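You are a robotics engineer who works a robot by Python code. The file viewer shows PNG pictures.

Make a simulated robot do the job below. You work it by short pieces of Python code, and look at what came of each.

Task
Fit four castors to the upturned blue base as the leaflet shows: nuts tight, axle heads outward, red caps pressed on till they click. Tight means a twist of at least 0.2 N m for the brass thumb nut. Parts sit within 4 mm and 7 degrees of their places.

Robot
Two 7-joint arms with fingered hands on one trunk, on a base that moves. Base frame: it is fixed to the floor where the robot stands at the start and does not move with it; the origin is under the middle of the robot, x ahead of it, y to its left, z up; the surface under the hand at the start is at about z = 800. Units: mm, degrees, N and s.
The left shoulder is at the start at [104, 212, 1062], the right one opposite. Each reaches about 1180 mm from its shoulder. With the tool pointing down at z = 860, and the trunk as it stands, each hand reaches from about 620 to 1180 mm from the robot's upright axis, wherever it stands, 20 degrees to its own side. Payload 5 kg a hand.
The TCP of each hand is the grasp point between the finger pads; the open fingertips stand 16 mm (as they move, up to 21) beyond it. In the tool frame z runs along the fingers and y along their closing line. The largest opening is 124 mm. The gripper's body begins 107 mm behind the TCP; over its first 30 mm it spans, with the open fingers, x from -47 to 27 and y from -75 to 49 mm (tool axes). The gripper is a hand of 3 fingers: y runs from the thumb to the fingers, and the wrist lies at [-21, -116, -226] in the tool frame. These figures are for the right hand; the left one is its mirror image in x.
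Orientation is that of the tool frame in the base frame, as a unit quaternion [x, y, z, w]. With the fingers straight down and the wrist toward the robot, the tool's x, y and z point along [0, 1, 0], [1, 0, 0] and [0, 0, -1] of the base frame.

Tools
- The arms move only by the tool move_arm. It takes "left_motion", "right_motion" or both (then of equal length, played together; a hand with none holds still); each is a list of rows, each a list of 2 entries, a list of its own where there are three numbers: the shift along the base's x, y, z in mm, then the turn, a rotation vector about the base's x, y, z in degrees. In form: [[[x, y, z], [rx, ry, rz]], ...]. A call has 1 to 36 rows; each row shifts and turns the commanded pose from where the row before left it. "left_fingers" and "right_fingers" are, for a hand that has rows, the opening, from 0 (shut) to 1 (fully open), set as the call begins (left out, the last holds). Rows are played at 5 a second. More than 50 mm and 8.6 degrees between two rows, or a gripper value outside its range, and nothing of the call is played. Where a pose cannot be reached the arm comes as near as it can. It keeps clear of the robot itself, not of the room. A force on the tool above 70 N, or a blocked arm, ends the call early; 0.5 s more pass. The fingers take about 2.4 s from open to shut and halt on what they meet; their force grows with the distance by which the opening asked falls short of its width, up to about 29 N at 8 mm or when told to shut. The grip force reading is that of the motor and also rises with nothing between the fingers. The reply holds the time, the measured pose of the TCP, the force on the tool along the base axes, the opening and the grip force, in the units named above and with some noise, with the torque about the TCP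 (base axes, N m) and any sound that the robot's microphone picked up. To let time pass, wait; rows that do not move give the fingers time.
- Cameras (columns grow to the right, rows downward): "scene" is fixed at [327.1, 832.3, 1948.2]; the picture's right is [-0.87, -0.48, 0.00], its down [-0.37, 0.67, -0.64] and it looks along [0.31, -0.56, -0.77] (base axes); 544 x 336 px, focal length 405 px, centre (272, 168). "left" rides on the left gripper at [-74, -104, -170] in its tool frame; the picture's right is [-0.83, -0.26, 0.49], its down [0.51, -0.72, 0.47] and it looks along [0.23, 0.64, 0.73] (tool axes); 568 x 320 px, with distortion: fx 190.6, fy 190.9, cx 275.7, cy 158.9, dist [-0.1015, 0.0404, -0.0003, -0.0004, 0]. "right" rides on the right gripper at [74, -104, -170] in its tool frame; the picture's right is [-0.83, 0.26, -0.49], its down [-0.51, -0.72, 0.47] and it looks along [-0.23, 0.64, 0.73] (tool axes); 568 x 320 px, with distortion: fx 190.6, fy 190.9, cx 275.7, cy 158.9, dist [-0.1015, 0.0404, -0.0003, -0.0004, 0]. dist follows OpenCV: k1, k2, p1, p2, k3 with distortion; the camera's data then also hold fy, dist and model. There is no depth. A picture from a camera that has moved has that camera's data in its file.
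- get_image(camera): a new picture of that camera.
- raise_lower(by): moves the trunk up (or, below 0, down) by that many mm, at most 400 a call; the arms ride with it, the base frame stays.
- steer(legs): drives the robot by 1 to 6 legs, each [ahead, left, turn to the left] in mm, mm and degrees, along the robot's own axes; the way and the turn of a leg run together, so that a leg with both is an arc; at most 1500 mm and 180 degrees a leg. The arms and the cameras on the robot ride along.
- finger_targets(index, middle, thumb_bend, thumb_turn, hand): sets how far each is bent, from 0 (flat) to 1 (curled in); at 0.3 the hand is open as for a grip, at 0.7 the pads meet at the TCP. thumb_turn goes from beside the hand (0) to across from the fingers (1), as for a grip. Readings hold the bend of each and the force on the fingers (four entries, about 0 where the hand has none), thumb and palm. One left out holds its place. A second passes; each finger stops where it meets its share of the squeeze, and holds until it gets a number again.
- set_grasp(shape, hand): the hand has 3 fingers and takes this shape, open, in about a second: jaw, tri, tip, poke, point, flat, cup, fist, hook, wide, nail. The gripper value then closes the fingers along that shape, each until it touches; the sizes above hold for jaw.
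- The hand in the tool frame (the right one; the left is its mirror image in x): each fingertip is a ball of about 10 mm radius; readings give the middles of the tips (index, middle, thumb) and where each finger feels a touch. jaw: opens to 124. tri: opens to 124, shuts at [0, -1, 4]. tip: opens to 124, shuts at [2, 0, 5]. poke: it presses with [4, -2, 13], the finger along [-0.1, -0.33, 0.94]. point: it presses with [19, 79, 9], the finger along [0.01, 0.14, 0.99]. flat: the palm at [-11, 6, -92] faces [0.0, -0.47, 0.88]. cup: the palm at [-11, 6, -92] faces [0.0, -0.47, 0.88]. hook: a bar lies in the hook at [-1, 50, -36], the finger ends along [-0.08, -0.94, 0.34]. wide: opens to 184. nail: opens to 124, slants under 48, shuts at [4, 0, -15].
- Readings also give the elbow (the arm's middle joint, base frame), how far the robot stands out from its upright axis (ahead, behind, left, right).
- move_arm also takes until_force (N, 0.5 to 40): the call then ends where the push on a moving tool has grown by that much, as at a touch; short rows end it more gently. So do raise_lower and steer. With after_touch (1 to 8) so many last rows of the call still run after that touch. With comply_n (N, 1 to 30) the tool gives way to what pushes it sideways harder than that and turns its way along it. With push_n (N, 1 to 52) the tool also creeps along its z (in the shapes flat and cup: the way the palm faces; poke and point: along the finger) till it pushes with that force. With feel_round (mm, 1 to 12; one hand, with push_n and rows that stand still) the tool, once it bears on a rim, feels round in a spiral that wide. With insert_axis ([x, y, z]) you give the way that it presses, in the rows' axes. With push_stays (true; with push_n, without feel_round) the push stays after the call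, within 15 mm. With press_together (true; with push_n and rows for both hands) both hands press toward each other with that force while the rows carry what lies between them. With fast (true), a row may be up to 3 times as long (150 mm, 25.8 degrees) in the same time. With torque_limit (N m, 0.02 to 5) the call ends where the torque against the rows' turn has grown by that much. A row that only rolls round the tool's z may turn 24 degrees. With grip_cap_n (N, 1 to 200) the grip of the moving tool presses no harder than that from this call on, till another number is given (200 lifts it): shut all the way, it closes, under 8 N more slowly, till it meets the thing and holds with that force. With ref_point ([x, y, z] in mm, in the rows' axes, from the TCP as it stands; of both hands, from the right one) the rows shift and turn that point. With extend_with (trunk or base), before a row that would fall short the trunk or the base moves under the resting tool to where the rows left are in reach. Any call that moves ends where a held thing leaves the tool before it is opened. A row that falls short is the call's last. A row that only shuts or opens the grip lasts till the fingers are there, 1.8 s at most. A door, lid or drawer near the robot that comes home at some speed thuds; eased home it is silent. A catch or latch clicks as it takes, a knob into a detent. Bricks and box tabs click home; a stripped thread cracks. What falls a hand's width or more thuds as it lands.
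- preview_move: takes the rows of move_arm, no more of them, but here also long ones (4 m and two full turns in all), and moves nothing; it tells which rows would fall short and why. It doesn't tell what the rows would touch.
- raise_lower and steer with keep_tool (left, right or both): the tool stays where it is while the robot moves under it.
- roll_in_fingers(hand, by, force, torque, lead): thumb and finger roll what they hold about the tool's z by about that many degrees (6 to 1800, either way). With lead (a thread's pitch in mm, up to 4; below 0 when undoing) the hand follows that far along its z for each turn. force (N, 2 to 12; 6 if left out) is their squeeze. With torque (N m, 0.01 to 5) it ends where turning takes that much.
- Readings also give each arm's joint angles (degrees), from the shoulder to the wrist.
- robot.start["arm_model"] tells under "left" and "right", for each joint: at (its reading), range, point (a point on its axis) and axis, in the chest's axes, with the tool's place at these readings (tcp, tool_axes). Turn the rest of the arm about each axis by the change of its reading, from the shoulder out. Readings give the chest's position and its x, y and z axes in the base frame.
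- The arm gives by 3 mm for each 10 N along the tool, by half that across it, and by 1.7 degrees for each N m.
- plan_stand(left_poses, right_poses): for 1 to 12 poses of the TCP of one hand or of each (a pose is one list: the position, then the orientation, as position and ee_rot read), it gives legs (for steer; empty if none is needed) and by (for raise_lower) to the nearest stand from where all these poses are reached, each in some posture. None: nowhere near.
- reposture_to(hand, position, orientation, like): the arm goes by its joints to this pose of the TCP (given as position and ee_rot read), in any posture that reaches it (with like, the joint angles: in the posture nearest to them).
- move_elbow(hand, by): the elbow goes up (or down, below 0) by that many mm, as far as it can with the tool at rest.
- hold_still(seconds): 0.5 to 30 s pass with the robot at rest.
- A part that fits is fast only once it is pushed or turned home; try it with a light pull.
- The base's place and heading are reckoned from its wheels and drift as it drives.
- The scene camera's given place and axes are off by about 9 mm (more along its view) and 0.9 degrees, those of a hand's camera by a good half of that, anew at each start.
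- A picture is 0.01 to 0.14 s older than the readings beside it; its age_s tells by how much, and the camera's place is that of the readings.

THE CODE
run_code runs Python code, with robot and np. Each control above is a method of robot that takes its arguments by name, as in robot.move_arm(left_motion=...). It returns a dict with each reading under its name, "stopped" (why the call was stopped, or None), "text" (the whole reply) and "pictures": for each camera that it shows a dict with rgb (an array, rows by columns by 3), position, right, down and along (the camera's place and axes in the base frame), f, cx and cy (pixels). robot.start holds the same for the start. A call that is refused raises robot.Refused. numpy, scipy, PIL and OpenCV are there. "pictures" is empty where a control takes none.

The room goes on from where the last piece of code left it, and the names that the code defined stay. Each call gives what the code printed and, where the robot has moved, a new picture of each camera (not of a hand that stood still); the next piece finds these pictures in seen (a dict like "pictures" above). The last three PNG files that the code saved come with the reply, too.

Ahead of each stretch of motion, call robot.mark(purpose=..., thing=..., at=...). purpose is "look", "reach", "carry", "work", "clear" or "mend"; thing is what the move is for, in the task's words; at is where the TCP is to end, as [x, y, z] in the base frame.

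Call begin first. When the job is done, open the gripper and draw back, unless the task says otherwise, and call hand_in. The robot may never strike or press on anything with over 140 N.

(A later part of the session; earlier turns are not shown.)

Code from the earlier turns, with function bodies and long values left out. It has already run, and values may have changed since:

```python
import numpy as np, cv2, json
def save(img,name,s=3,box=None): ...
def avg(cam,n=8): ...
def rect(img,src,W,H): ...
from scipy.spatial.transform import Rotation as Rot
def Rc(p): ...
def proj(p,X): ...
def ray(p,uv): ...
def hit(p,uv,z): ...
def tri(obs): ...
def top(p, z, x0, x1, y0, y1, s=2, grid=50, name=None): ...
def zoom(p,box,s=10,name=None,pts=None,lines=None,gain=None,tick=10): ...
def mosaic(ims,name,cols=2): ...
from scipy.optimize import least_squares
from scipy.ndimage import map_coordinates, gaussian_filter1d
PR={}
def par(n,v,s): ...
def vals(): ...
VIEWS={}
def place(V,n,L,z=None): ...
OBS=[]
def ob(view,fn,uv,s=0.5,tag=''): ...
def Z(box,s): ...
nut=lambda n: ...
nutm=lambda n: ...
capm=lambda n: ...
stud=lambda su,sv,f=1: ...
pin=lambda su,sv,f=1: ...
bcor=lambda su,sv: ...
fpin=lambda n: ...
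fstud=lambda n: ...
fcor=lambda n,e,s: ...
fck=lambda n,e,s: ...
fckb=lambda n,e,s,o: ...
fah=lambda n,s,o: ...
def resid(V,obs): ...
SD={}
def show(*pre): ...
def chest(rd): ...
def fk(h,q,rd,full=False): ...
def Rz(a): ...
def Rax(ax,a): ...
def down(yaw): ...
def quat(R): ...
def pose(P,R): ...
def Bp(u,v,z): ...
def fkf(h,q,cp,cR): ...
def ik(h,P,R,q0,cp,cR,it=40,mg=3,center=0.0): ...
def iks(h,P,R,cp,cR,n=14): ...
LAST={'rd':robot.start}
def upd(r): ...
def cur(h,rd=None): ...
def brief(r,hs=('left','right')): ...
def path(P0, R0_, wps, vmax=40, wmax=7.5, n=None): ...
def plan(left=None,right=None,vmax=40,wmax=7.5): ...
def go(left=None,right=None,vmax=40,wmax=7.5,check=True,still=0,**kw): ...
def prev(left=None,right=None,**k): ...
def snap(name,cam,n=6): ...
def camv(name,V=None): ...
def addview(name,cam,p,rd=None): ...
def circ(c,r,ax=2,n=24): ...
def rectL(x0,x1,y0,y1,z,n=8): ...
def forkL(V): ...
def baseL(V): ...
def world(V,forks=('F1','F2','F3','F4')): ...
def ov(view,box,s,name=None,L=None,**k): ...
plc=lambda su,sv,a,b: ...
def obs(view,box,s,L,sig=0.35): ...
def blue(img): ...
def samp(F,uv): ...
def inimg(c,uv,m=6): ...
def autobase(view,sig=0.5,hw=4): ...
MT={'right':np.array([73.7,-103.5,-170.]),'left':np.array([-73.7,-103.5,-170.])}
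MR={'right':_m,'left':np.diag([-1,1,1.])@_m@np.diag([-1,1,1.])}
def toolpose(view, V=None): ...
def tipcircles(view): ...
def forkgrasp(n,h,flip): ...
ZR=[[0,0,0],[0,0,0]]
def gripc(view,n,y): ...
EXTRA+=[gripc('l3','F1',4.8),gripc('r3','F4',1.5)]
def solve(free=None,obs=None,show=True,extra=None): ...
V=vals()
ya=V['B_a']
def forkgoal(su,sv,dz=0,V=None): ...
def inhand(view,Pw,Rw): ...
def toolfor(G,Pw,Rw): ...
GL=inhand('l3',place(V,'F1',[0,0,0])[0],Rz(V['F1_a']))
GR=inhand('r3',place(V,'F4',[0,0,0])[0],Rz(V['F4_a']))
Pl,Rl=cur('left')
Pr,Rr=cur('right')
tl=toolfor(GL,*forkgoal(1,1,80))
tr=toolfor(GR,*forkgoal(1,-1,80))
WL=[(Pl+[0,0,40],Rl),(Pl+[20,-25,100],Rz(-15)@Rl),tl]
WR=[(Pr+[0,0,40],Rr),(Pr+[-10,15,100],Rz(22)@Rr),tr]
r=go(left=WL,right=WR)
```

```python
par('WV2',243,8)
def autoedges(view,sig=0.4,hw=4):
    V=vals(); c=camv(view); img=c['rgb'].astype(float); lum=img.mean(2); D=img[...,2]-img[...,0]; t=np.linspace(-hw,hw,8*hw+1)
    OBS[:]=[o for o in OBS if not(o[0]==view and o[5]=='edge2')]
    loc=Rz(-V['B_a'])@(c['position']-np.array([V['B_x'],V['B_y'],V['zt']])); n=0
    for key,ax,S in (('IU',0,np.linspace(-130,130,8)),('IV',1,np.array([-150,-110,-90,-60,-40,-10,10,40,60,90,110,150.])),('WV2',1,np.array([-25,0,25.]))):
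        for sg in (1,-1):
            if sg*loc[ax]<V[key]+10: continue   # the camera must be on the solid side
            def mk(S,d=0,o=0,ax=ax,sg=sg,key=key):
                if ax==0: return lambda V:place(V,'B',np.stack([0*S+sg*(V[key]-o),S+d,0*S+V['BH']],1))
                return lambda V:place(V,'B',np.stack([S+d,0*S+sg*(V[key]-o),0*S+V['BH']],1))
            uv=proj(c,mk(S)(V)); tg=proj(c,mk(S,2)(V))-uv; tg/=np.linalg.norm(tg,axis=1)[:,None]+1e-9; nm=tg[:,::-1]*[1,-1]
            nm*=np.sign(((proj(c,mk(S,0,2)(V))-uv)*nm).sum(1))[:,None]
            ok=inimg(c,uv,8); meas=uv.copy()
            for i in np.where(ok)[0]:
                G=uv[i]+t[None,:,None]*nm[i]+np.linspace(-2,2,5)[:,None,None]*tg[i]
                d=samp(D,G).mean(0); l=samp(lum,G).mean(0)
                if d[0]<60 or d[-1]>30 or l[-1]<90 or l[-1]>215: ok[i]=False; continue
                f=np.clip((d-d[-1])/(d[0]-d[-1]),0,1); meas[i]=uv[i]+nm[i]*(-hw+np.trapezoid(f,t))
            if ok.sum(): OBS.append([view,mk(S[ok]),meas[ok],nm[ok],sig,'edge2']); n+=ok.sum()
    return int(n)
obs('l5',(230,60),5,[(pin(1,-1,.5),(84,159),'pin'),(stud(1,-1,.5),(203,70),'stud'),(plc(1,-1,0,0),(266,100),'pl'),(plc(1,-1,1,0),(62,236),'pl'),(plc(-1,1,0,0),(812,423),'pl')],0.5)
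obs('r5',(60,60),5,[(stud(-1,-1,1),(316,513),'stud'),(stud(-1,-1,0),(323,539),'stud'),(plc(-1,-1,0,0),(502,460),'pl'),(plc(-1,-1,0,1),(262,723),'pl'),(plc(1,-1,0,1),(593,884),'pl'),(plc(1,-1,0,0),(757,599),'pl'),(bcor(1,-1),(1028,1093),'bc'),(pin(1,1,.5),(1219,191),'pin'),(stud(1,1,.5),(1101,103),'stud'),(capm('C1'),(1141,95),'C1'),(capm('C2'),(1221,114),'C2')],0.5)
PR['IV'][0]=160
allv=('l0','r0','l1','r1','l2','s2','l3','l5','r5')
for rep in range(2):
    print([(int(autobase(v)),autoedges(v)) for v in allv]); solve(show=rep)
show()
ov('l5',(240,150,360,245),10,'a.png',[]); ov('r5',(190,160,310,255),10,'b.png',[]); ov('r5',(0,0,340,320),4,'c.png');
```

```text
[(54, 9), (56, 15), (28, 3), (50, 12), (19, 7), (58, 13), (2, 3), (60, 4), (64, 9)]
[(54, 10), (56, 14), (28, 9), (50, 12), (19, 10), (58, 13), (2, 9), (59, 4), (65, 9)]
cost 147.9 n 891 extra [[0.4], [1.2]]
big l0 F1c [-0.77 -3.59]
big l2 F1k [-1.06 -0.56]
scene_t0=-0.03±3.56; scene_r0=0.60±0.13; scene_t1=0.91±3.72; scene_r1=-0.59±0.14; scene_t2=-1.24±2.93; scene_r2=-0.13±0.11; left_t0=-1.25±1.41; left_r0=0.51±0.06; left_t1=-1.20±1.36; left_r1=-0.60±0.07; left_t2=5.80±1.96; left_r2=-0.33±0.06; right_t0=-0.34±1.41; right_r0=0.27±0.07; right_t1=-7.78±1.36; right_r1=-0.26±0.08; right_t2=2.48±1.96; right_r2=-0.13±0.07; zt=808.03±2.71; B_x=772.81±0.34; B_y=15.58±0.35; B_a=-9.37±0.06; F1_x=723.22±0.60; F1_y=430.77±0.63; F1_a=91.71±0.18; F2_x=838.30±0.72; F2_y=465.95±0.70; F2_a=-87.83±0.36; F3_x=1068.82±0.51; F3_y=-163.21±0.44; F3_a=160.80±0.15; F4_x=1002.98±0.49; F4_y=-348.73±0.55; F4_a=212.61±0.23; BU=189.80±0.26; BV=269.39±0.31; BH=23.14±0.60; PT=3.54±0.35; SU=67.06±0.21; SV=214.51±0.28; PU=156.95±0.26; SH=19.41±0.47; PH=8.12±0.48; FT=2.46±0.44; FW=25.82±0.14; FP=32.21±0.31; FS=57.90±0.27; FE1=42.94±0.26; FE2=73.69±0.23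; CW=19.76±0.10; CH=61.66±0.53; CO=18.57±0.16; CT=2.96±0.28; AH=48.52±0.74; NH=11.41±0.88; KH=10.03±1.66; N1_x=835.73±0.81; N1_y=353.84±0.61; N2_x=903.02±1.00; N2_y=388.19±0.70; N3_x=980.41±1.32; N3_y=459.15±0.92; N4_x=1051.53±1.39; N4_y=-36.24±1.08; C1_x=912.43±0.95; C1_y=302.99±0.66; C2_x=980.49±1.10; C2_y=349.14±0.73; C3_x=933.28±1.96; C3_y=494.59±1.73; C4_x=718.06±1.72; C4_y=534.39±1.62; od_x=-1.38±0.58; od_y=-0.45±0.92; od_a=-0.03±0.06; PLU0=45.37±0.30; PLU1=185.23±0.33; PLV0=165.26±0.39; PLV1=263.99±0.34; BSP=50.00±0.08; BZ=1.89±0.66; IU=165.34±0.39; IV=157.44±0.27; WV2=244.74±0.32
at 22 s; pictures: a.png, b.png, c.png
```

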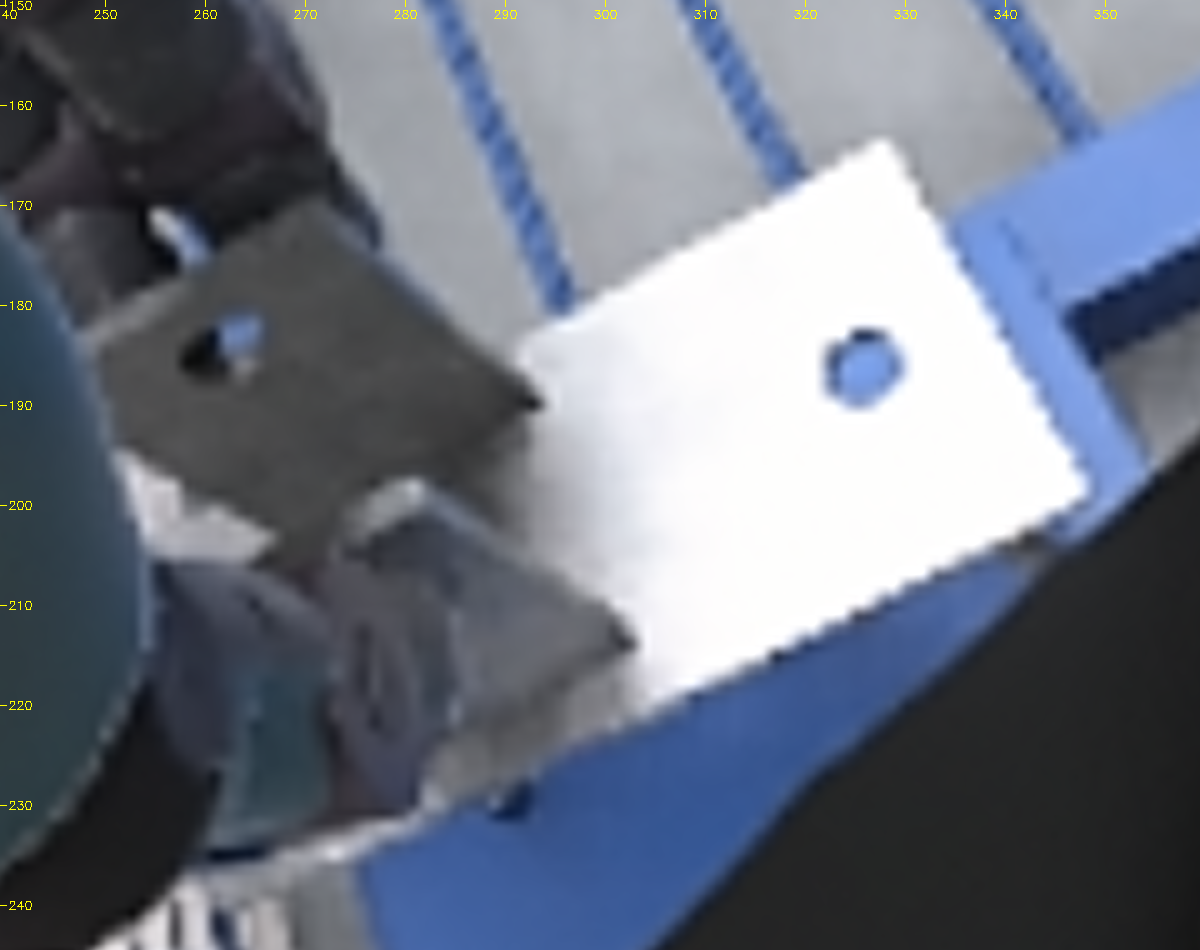

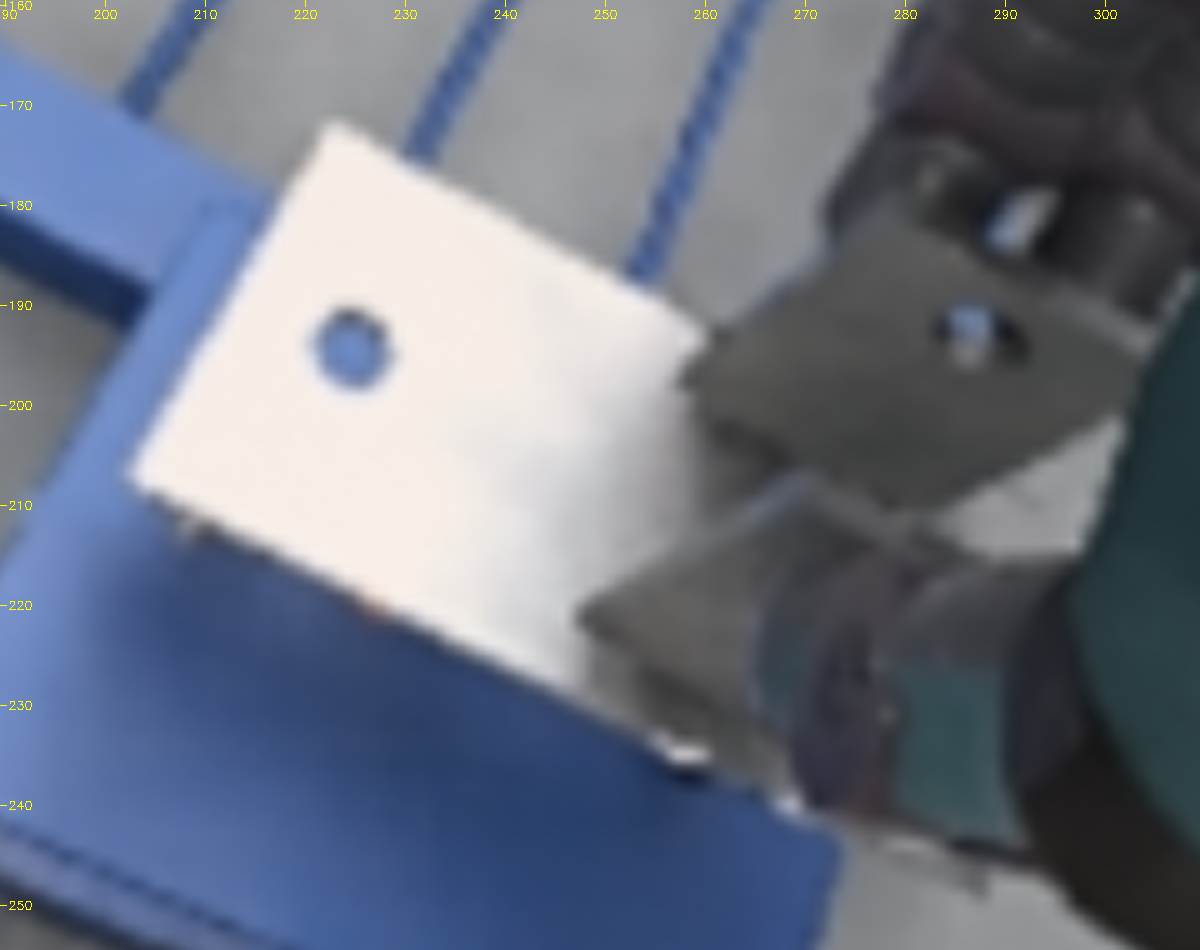

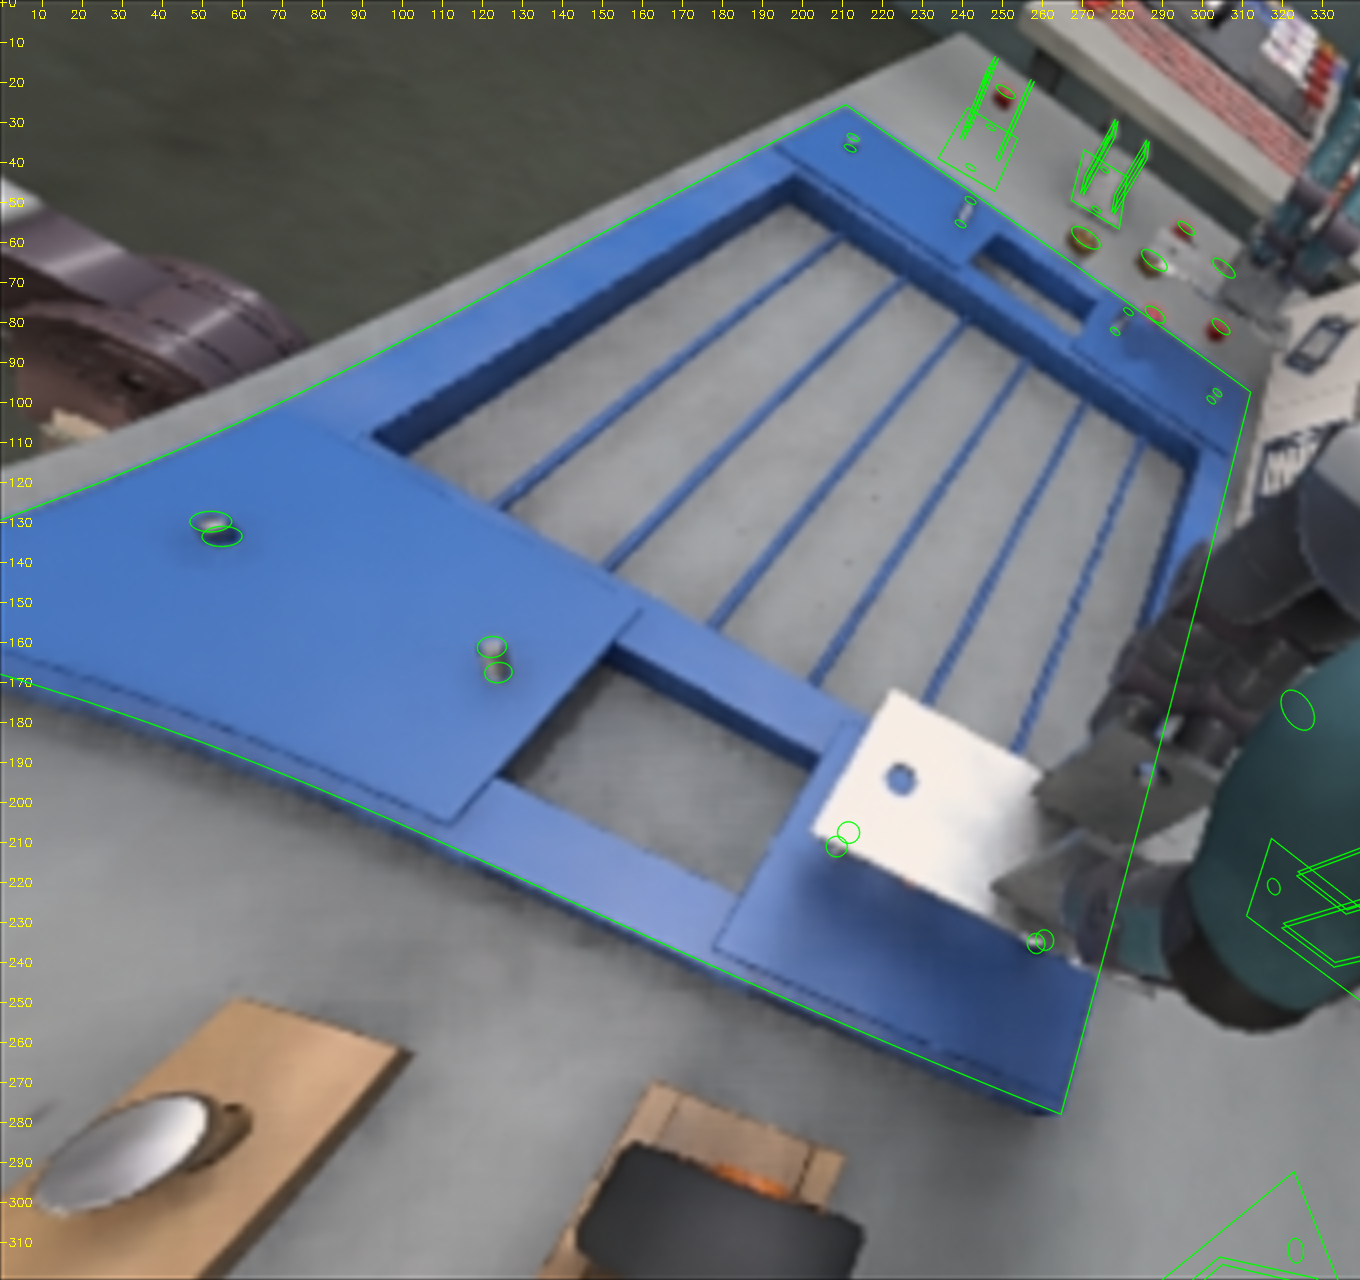

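```python
def forkpts(V):
    co,ct=V['CO'],V['CT']
    return {'s':[-V['FS'],0,V['FT']],'p':[V['FP'],0,V['FT']],
      **{f'c{e}{s}':[V['FE1'] if e=='+' else -V['FE2'],(1 if s=='+' else -1)*V['FW'],V['FT']] for e in '+-' for s in '+-'},
      **{f'k{e}{s}':[(1 if e=='+' else -1)*V['CW'],(1 if s=='+' else -1)*(co-ct/2),V['CH']] for e in '+-' for s in '+-'},
      **{f'b{e}{s}{o}':[(1 if e=='+' else -1)*V['CW'],(1 if s=='+' else -1)*(co-(ct if o=='i' else 0)),V['FT']] for e in '+-' for s in '+-' for o in 'io'},
      **{f'h{s}{o}':[0,(1 if s=='+' else -1)*(co-(ct if o=='i' else 0)),V['AH']] for s in '+-' for o in 'io'}}
def fitheld(view,G,L,box,s,st=(1,2,0.6),sr=(1,1,2),sig=0.35):
    # L: list of (local point, zoom xy); returns the pose in the tool frame
    c=camv(view); P,R=toolpose(view); z=Z(box,s); X=np.array([l[0] for l in L],float); uv=np.array([z(*l[1]) for l in L])
    def mk(x):
        D=Rot.from_rotvec(np.radians(x[3:])).as_matrix(); return D@G[0]+x[:3],D@G[1]
    def f(x):
        g=mk(x); return np.r_[((proj(c,P+(g[0]+X@g[1].T)@R.T)-uv)/sig).ravel(),x/np.r_[st,sr]]
    o=least_squares(f,np.zeros(6),loss='soft_l1',f_scale=2); print('delta',o.x,'sd',np.sqrt(np.diag(np.linalg.inv(o.jac.T@o.jac))),'\n res',(o.fun[:-6]*sig).round(1))
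    return mk(o.x)
V=vals(); FPt=forkpts(V); ya=V['B_a']; U=Rz(ya)[:,0]; Vv=Rz(ya)[:,1]
GL0=inhand('l3',place(V,'F1',[0,0,0])[0],Rz(V['F1_a'])); GR0=inhand('r3',place(V,'F4',[0,0,0])[0],Rz(V['F4_a']))
GL=fitheld('l5',GL0,[(FPt[k],xy) for k,xy in {'s':(862,368),'c--':(886,137),'c-+':(1093,487),'b--i':(546,404),'b-+o':(638,646),'k--':(315,203),'k-+':(412,484),'h-i':(222,350)}.items()],(240,150),10)
GR=fitheld('r5',GR0,[(FPt[k],xy) for k,xy in {'s':(352,348),'c-+':(331,117),'c--':(126,476),'b-+i':(676,382),'b--o':(574,618),'k-+':(893,208),'k--':(806,484),'h+i':(982,336)}.items()],(190,160),10)
def bloc(X,V=None):
    V=V or vals(); return Rz(-V['B_a'])@(np.array(X)-np.array([V['B_x'],V['B_y'],V['zt']]))
def heldL(view,G,Ls):
    P,R=toolpose(view); return [P+(G[0]+l@G[1].T)@R.T for l in Ls]
for v,G in (('l5',GL),('r5',GR)):
    P,R=toolpose(v); print(v,P,[bloc(P+R@(G[0]+G[1]@np.array(FPt[k]))) for k in 'sp'],'tilt',np.degrees(Rot.from_matrix(Rz(-ya)@R@G[1]).as_rotvec()))
ov('l5',(240,150,360,245),10,'a.png',heldL('l5',GL,forkL(V))); ov('r5',(190,160,310,255),10,'b.png',heldL('r5',GR,forkL(V)));
```

```text
delta [ 0.2  -2.4   0.32 -0.96  1.23 -0.28] sd [0.23 0.37 0.52 0.36 0.31 0.32] 
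 res [ 0.1 -0.3 -0.  -0.1 -0.   0.2 -0.3  0.2  0.2  0.2 -0.2 -0.1 -0.2 -0.   0.4 -0.1]
delta [-0.32 -2.14  0.35 -1.31 -0.51 -0.17] sd [0.25 0.37 0.55 0.38 0.34 0.33] 
 res [ 0.2 -0.1 -0.1 -0.1  0.2  0.  -0.7 -0.1  0.   0.8  0.4 -0.9 -0.2  0.1  0.   0. ]
l5 [930.13 210.99 956.07] [array([ 69.24, 214.26, 105.8 ]), array([159.33, 215.23, 107.35])] tilt [-0.96 -0.99  0.61]
r5 [ 857.44 -218.81  961.42] [array([  68.57, -215.47,  109.59]), array([ 158.67, -215.57,  110.55])] tilt [ 1.52 -0.62 -0.06]
at 22 s; pictures: a.png, b.png
```

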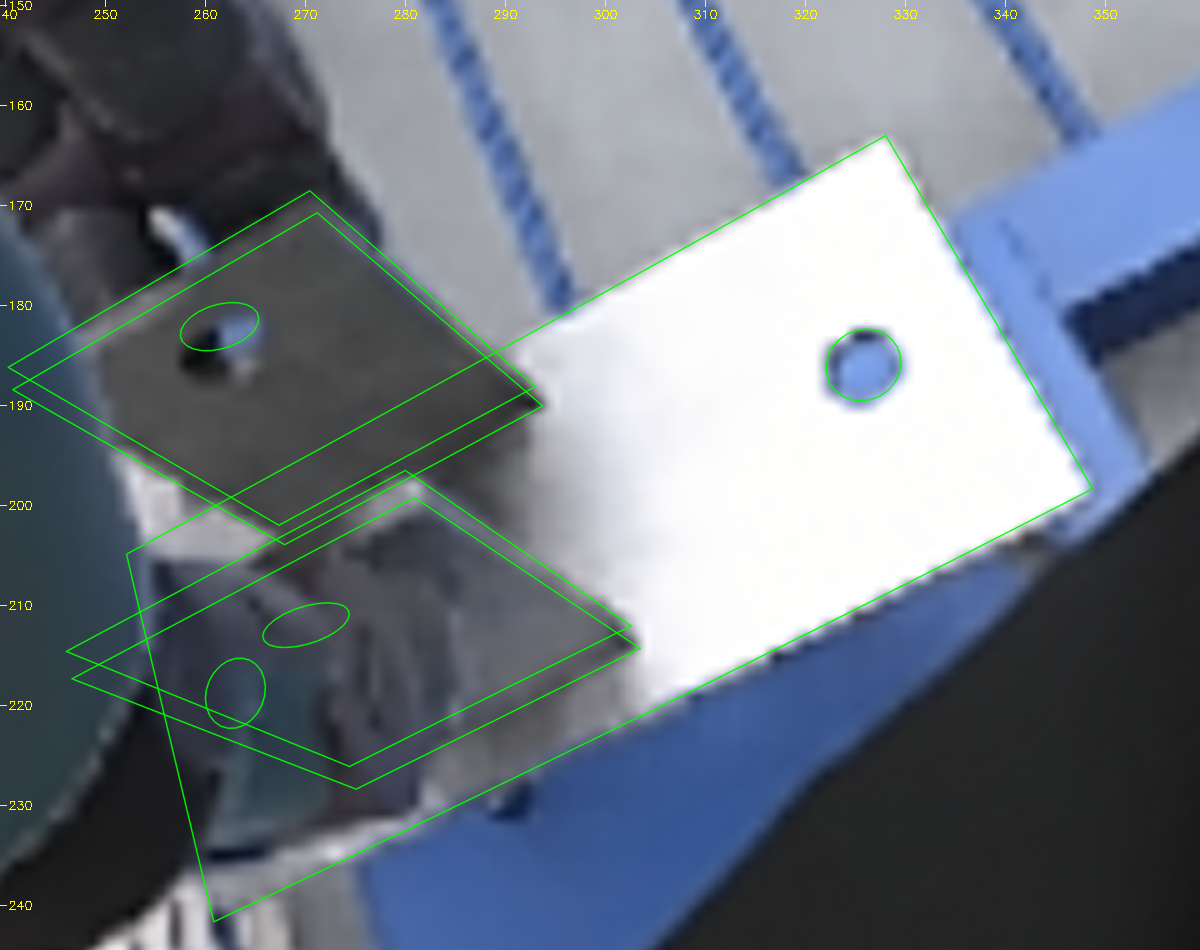

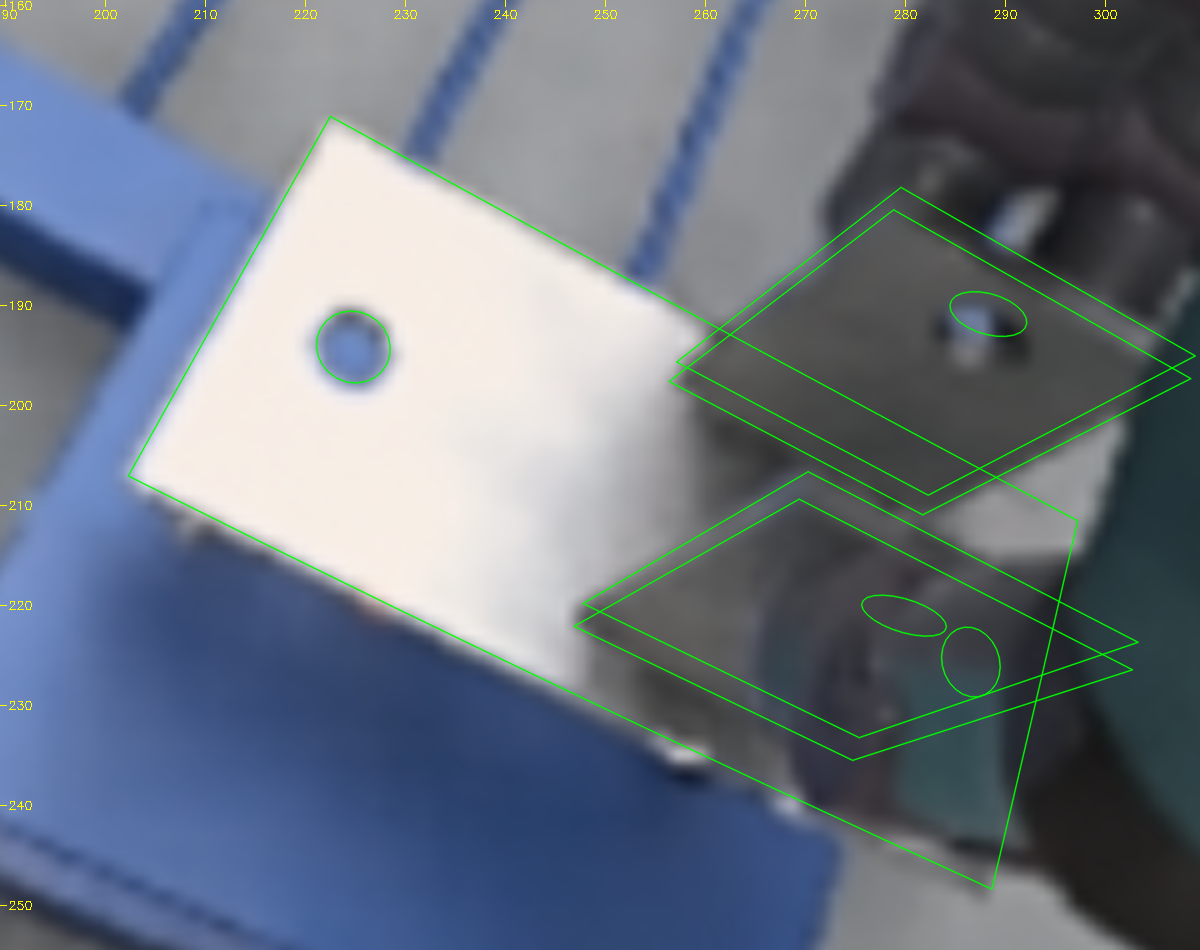

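```python
EST={'left':toolpose('l5'),'right':toolpose('r5')}
def mix(a,b,w):
    return a[0]*(1-w)+b[0]*w, Rot.from_rotvec(w*Rot.from_matrix(b[1]@a[1].T).as_rotvec()).as_matrix()@a[1]
def meas(h,r):
    m=cur(h,r)
    p=r.get('pictures',{}).get(h)
    if p is not None:
        Rt=Rc(p).T@MR[h]; m=mix(m,(p['position']-Rt@MT[h],Rt),0.5)
    return m
def plan(left=None,right=None,vmax=40,wmax=7.5):
    W={h:w for h,w in (('left',left),('right',right)) if w is not None}
    N=max(len(path(*EST[h],w,vmax,wmax)) for h,w in W.items())
    return {h+'_motion':path(*EST[h],w,vmax,wmax,n=N) for h,w in W.items()}
def run(M,quiet=False,**kw):
    N=len(list(M.values())[0])
    for i in range(0,N,36):
        m={k:v[i:i+36] for k,v in M.items()}
        r=upd(robot.move_arm(**m,**kw))
        for k,rows in m.items():
            h=k[:-7]; P,R=EST[h]; P0=P
            for a,b in rows: P=P+a; R=Rot.from_rotvec(np.radians(b)).as_matrix()@R
            ms=meas(h,r); d=np.linalg.norm(ms[0]-P)
            free=not r['stopped'] and not any(x in kw for x in('push_n','comply_n','ref_point')) and d<4
            EST[h]=mix((P,R),ms,0.6 if np.linalg.norm(P-P0)>60 else 0.25) if free else ms
            if not quiet: print(h,'aim',P,'off',ms[0]-P,'ang',np.degrees(Rot.from_matrix(ms[1]@R.T).as_rotvec()))
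        if r['stopped']: break
    if not quiet: brief(r,[k[:-7] for k in M])
    return r
def go(left=None,right=None,vmax=40,wmax=7.5,still=0,**kw):
    M=plan(left,right,vmax,wmax)
    if still: M={k:v+[ZR]*still for k,v in M.items()}
    return run(M,**kw)
def sync(h,r=None): EST[h]=meas(h,r or LAST['rd'])
tl=toolfor(GL,*forkgoal(1,1,23)); tr=toolfor(GR,*forkgoal(1,-1,23))
r=go(left=[tl],right=[tr],vmax=16)
snap('l6','left'); snap('r6','right')
print([(int(autobase(v)),autoedges(v)) for v in ('l6','r6')])
solve(free=lambda k:k.startswith(('vl6','vr6')),obs=[o for o in OBS if o[0] in('l6','r6')])
for v,G in (('l6',GL),('r6',GR)):
    P,R=toolpose(v); print(v,P,[bloc(P+R@(G[0]+G[1]@np.array(FPt[k]))) for k in 'sp'],'tilt',np.degrees(Rot.from_matrix(Rz(-ya)@R@G[1]).as_rotvec()))
V=vals(); BL=[place(V,'B',l) for l in baseL(V)]
a=ov('l6',(300,160,355,210),12,None,[]); b=ov('l6',(300,160,355,210),12,None,BL+heldL('l6',GL,forkL(V)))
c_=ov('r6',(197,168,252,218),12,None,[]); d=ov('r6',(197,168,252,218),12,None,BL+heldL('r6',GR,forkL(V))); mosaic([a,b,c_,d],'a.png')
```

```text
left aim [928.45 210.23 901.53] off [-1.85  0.97  0.37] ang [-0.23 -0.02 -0.29]
right aim [ 856.66 -216.48  903.43] off [-1.16  0.98 -2.53] ang [-0.07 -0.21 -0.02]
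t 24.0 stopped: None
  left P [926.6, 211.2, 901.9] F [0.2, -0.5, -3.0] M [0.0, 0.0, 0.0] w 33.0 grip 29.5 ff [16.4, 6.7, 0.0, 0.0, 29.0, 0.0] 
     q [109.9, 33.4, -48.2, 72.8, 99.6, -100.0, -60.3] elb [594.1, 482.0, 960.7] tips [[-8.5, 27.9, 5.0], [15.3, 29.2, 3.6], [0.2, -21.0, 2.7]]
  right P [855.5, -215.5, 900.9] F [0.7, -0.2, -4.1] M [-0.09, 0.03, 0.0] w 31.4 grip 29.6 ff [16.6, 8.4, 0.1, 0.0, 30.7, 0.0] 
     q [117.9, 55.0, -68.2, 92.9, 110.2, -78.5, -43.6] elb [496.3, -554.9, 1024.3] tips [[8.3, 25.7, 5.6], [-14.1, 26.0, 3.1], [-0.1, -23.9, 2.9]]
  >> left joints allow a turn about the tool's z of: [100.0, -240.0]
  >> right joints allow a turn about the tool's z of: [220.0, -130.0]
[(59, 9), (63, 12)]
cost 8.2 n 143 extra []
l6 [927.   210.76 901.64] [array([ 65.57, 215.03,  52.05]), array([155.68, 214.53,  52.39])] tilt [-0.11 -0.21 -0.31]
r6 [ 856.62 -215.85  902.93] [array([  66.97, -213.84,   51.43]), array([ 157.08, -213.92,   51.77])] tilt [ 0.01 -0.22 -0.05]
at 24 s; pictures: scene, right, left, a.png
```

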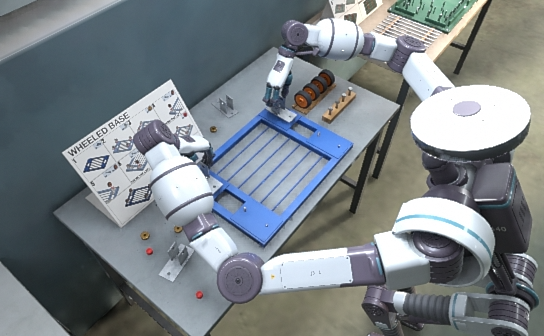

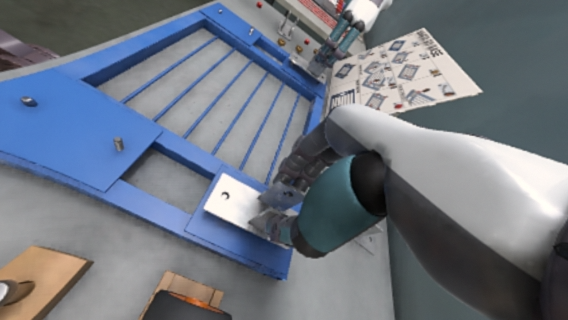

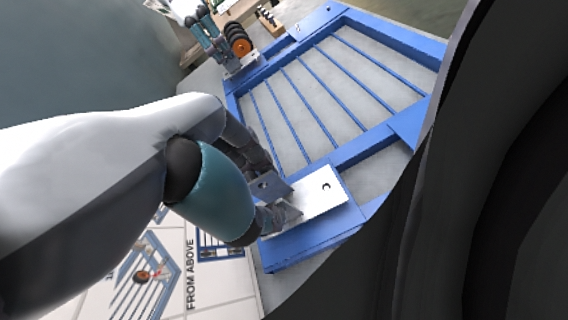

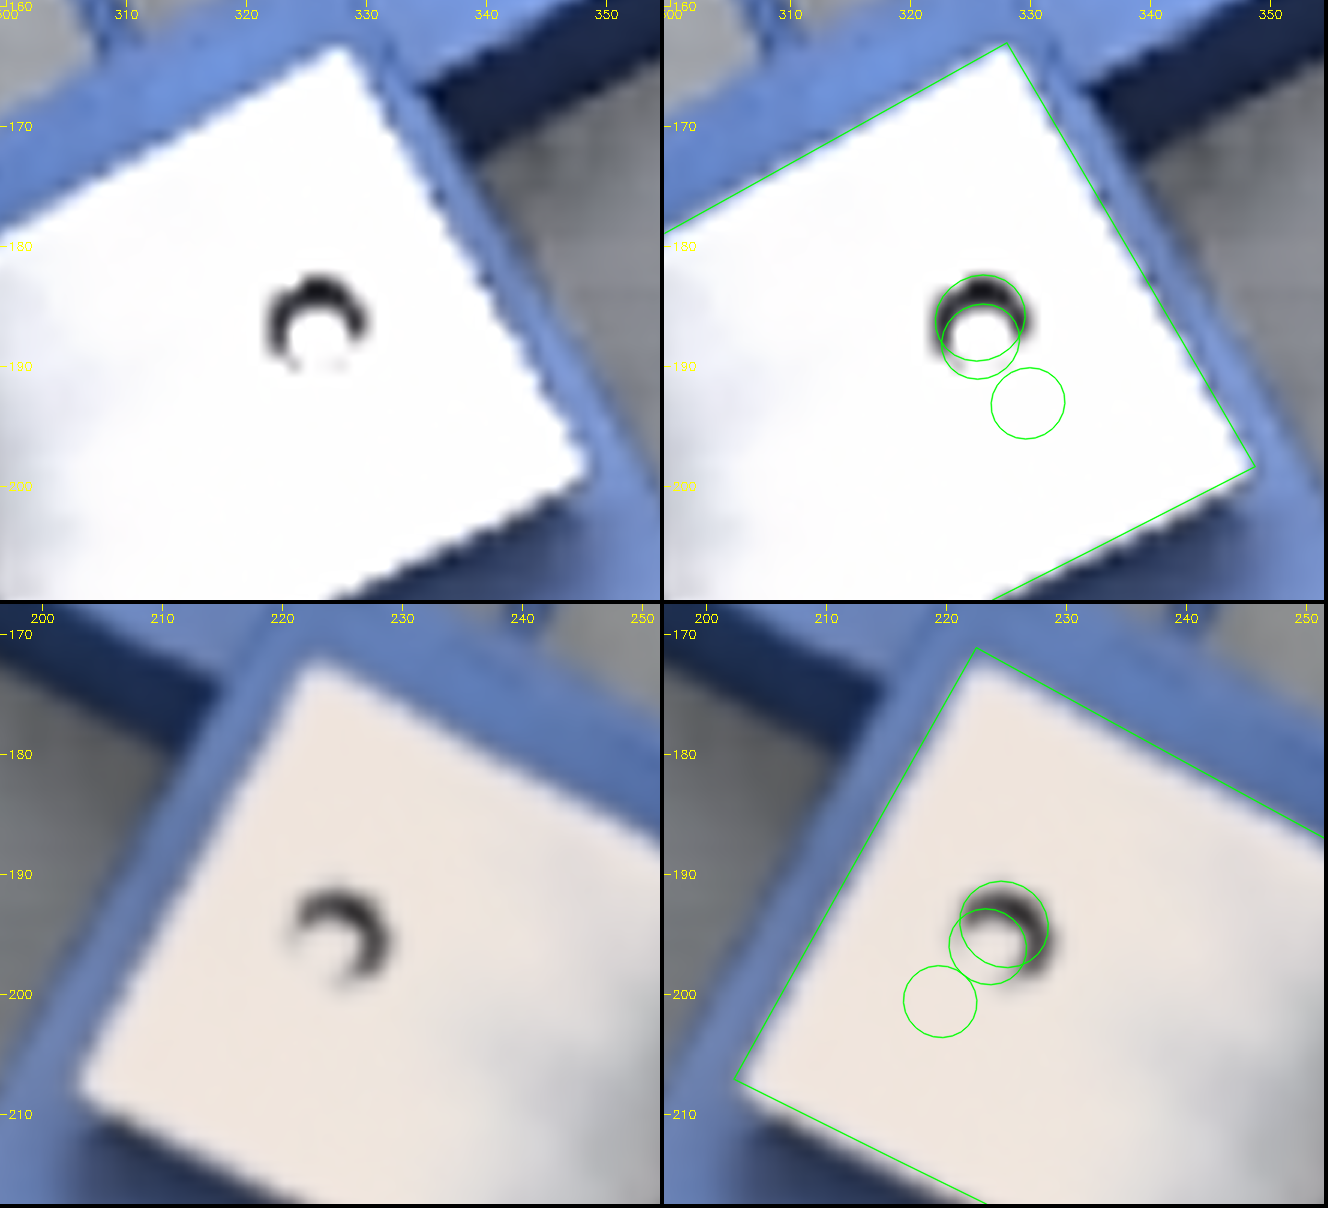

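```python
def findedges(c,Xw,Tw,Ow,F,hw=3,ming=6,pol=-1):
    # Xw points, Tw points a bit along the edge, Ow points a bit outside; F falls (pol -1) going outside
    uv=proj(c,Xw); tg=proj(c,Tw)-uv; tg/=np.linalg.norm(tg,axis=1)[:,None]+1e-9; nm=tg[:,::-1]*[1,-1]
    nm*=np.sign(((proj(c,Ow)-uv)*nm).sum(1))[:,None]
    t=np.arange(-hw-1.5,hw+1.51,0.125); ok=inimg(c,uv,5); meas=uv.copy()
    for i in np.where(ok)[0]:
        G=uv[i]+t[None,:,None]*nm[i]+np.linspace(-1,1,5)[:,None,None]*tg[i]
        g=gaussian_filter1d(samp(F,G).mean(0),5,order=1,mode='nearest')*8
        g=np.abs(g) if pol==0 else g*pol
        g[np.abs(t)>hw]=0; k=g.argmax()
        if g[k]<ming or abs(t[k])>hw-0.2: ok[i]=False; continue
        meas[i]=uv[i]+nm[i]*t[k]
    return ok,meas,nm
def fitedges(view,G,X,T,O,F,st=(1,2,0.5),sr=(.5,.5,2),sig=0.4,hw=3,ming=6,pol=-1,verbose=True):
    c=camv(view); P,R=toolpose(view); x=np.zeros(6)
    def mk(x):
        D=Rot.from_rotvec(np.radians(x[3:])).as_matrix(); return G[0]+x[:3],D@G[1]
    W=lambda g,Y:P+(g[0]+Y@g[1].T)@R.T
    for it in range(3):
        g=mk(x); ok,ms,nm=findedges(c,W(g,X),W(g,T),W(g,O),F,hw if it==0 else 2,ming,pol)
        f=lambda x:np.r_[((proj(c,W(mk(x),X[ok]))-ms[ok])*nm[ok]).sum(1)/sig,x/np.r_[st,sr]]
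        o=least_squares(f,x,loss='soft_l1',f_scale=1.5); x=o.x
    if verbose: print(view,'n',ok.sum(),'delta',x,'rms',np.std(o.fun[:-6]*sig).round(2))
    return mk(x)
def forkedges(V,e):
    # plate edges on the camera's side; e=-1: the stud end faces the camera, +1: the pin end
    X=[];T=[];O=[]; end=-V['FE2'] if e<0 else V['FE1']; z=V['FT']; w=V['FW']
    for x in np.linspace(end-e*4,e*(34 if e<0 else 26),8 if e<0 else 4):
        for s in(-1,1): X.append([x,s*w,z]);T.append([x+1,s*w,z]);O.append([x,s*(w+1),z])
    for y in np.linspace(-21,21,8): X.append([end,y,z]);T.append([end,y+1,z]);O.append([end+e,y,z])
    return np.array(X),np.array(T),np.array(O)
red=lambda v:VIEWS[v]['p']['rgb'][...,0].astype(float)
E=forkedges(V,-1)
GL=fitedges('l6',GL,*E,red('l6')); GR=fitedges('r6',GR,*E,red('r6'))
def report(v,G):
    P,R=toolpose(v); print(v,P,[bloc(P+R@(G[0]+G[1]@np.array(FPt[k]))) for k in 'sp'],'tilt',np.degrees(Rot.from_matrix(Rz(-ya)@R@G[1]).as_rotvec()))
report('l6',GL);report('r6',GR)
EST={'left':toolpose('l6'),'right':toolpose('r6')}
b=ov('l6',(300,160,355,210),12,None,BL+heldL('l6',GL,forkL(V))); d=ov('r6',(197,168,252,218),12,None,BL+heldL('r6',GR,forkL(V))); mosaic([b,d],'a.png')
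```

```text
l6 n 24 delta [ 0.29 -0.15 -0.1  -0.17 -0.07  0.35] rms 0.09
r6 n 24 delta [-0.61 -0.89 -0.05 -0.12  0.04 -0.2 ] rms 0.08
l6 [927.   210.76 901.64] [array([ 65.87, 215.52,  52.22]), array([155.97, 214.49,  52.44])] tilt [-0.28 -0.14 -0.66]
r6 [ 856.62 -215.85  902.93] [array([  67.59, -214.94,   51.54]), array([ 157.7 , -214.7 ,   51.82])] tilt [ 0.13 -0.17  0.15]
at 24 s; pictures: a.png
```

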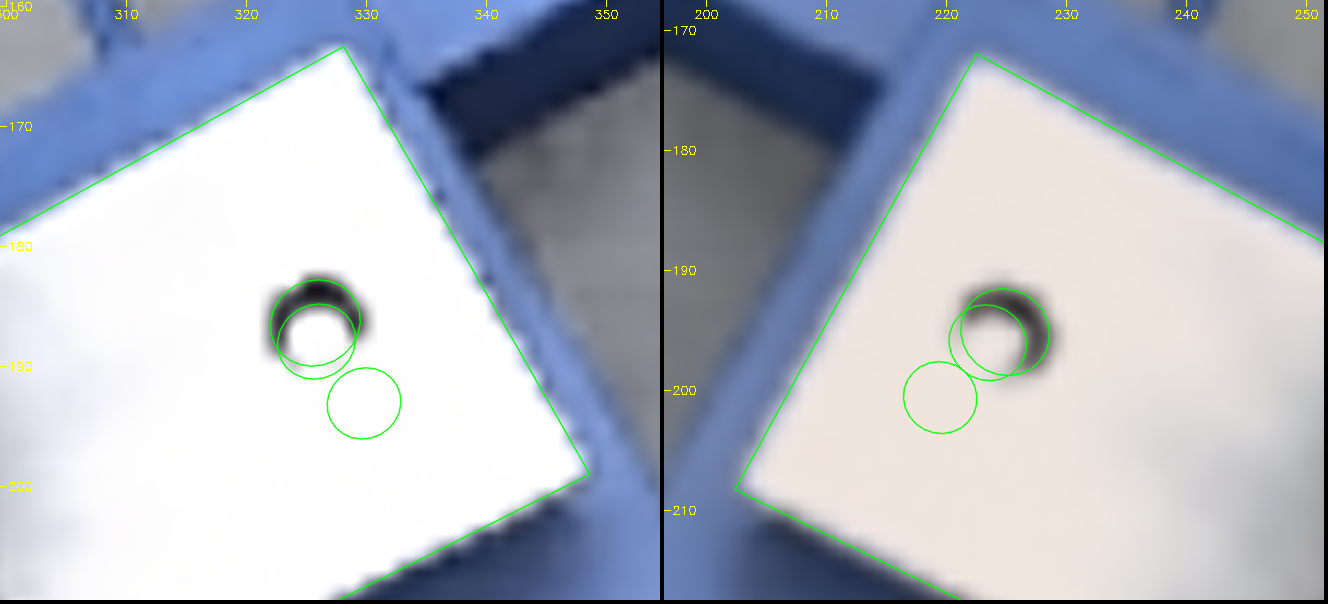

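```python
robot.mark(purpose='carry',thing='castor fork',at=toolfor(GL,*forkgoal(1,1,0))[0].tolist())
r=go(left=[toolfor(GL,*forkgoal(1,1,21.5)),toolfor(GL,*forkgoal(1,1,-3))],vmax=2.5,wmax=0.8,until_force=6)
print('goal z',toolfor(GL,*forkgoal(1,1,0))[0])
snap('l7','left'); autobase('l7'); autoedges('l7')
solve(free=lambda k:k.startswith('vl7'),obs=[o for o in OBS if o[0]=='l7'])
G=fitedges('l7',GL,*E,red('l7')); report('l7',G)
mosaic([ov('l7',(240,150,370,260),6,None,[]),ov('l7',(240,150,370,260),6,None,BL+heldL('l7',G,forkL(V)))],'a.png')
```

```text
left aim [928.04 209.99 875.44] off [0.06 0.41 6.86] ang [ 0.2   0.26 -0.17]
t 27.1 stopped: stopped in row 13 (left hand): the force on the tool changed by as much as was asked; the commanded pose now lies on the row's line, as far along as the tool got
  left P [928.1, 210.4, 882.3] F [1.2, -0.4, -1.3] M [0.07, -0.01, -0.03] w 33.0 grip 28.9 ff [16.5, 7.0, 0.0, 0.0, 30.7, 0.0] 
     q [108.5, 33.3, -48.4, 72.9, 98.4, -99.1, -60.5] elb [591.7, 481.2, 951.4] tips [[-8.5, 27.9, 5.0], [15.3, 29.2, 3.6], [0.6, -21.2, 2.6]]
  >> left joints allow a turn about the tool's z of: [100.0, -240.0]
  >> stopped in row 13 (left hand): the force on the tool changed by as much as was asked; the commanded pose now lies on the row's line, as far along as the tool got
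goal z [928.04 209.99 878.44]
cost 7.0 n 70 extra []
l7 n 24 delta [0.1  0.   0.11 0.2  0.1  0.21] rms 0.08
l7 [928.05 210.31 882.28] [array([ 66.86, 215.32,  32.94]), array([156.97, 214.78,  32.79])] tilt [ 0.42  0.1  -0.34]
at 27 s; pictures: scene, left, a.png
```

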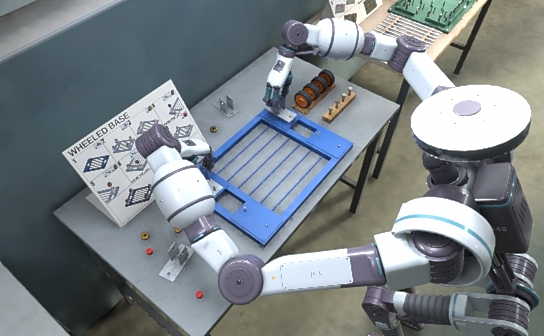

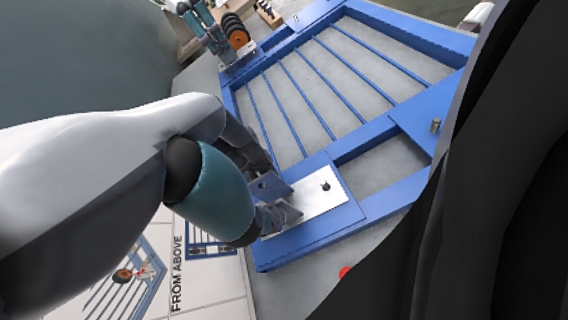

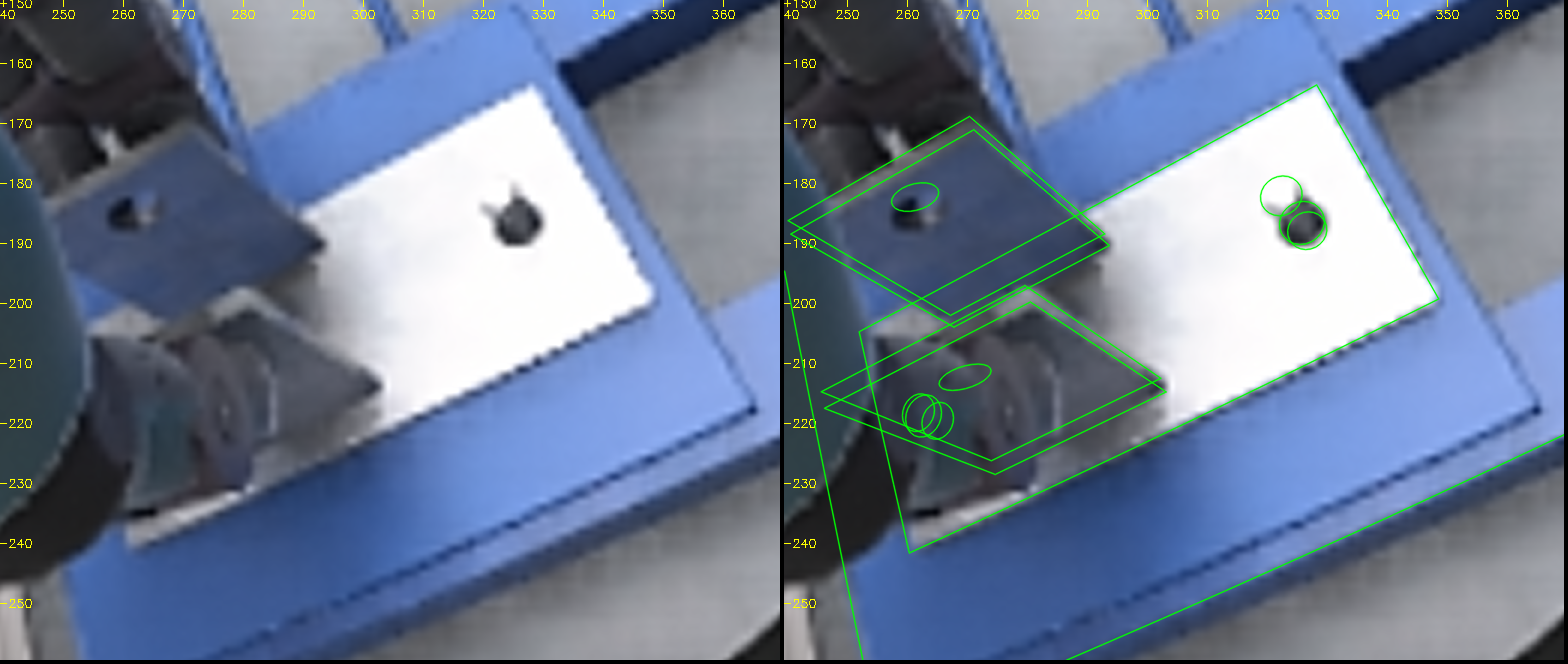

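```python
robot.mark(purpose='work',thing='castor fork',at=[928,210,878])
r=run({'left_motion':[[[0,0,-1.2],[0,0,0]]]*6+[ZR]*2},until_force=12)
snap('l8','left'); autobase('l8'); autoedges('l8')
solve(free=lambda k:k.startswith('vl8'),obs=[o for o in OBS if o[0]=='l8'])
G=fitedges('l8',GL,*E,red('l8')); report('l8',G)
mosaic([ov('l8',(240,150,370,260),6,None,[]),ov('l8',(240,150,370,260),6,None,BL+heldL('l8',G,forkL(V)))],'a.png')
```

```text
left aim [928.1 210.4 875.1] off [ 1.6 -1.2  7.5] ang [ 0.2  -0.36 -0.12]
t 29.1 stopped: stopped in row 7 (left hand): the force on the tool changed by as much as was asked; the commanded pose now lies on the row's line, as far along as the tool got
  left P [929.7, 209.2, 882.6] F [1.2, -0.5, 0.6] M [0.12, 0.0, 0.01] w 33.3 grip 29.3 ff [18.1, 6.2, 0.1, 0.1, 31.7, 0.0] 
     q [108.5, 33.2, -48.4, 72.9, 98.0, -99.1, -60.6] elb [591.7, 481.2, 951.4] tips [[-8.5, 27.9, 5.0], [15.3, 29.2, 3.6], [0.1, -21.3, 3.2]]
  >> left joints allow a turn about the tool's z of: [100.0, -240.0]
  >> stopped in row 7 (left hand): the force on the tool changed by as much as was asked; the commanded pose now lies on the row's line, as far along as the tool got
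cost 2.5 n 66 extra []
l8 n 24 delta [-0.45 -0.05  0.02  0.03  0.01 -0.67] rms 0.08
l8 [928.99 209.87 882.3 ] [array([ 67.5 , 214.51,  32.87]), array([157.61, 215.19,  33.03])] tilt [ 0.55 -0.1   0.43]
at 29 s; pictures: scene, a.png
```

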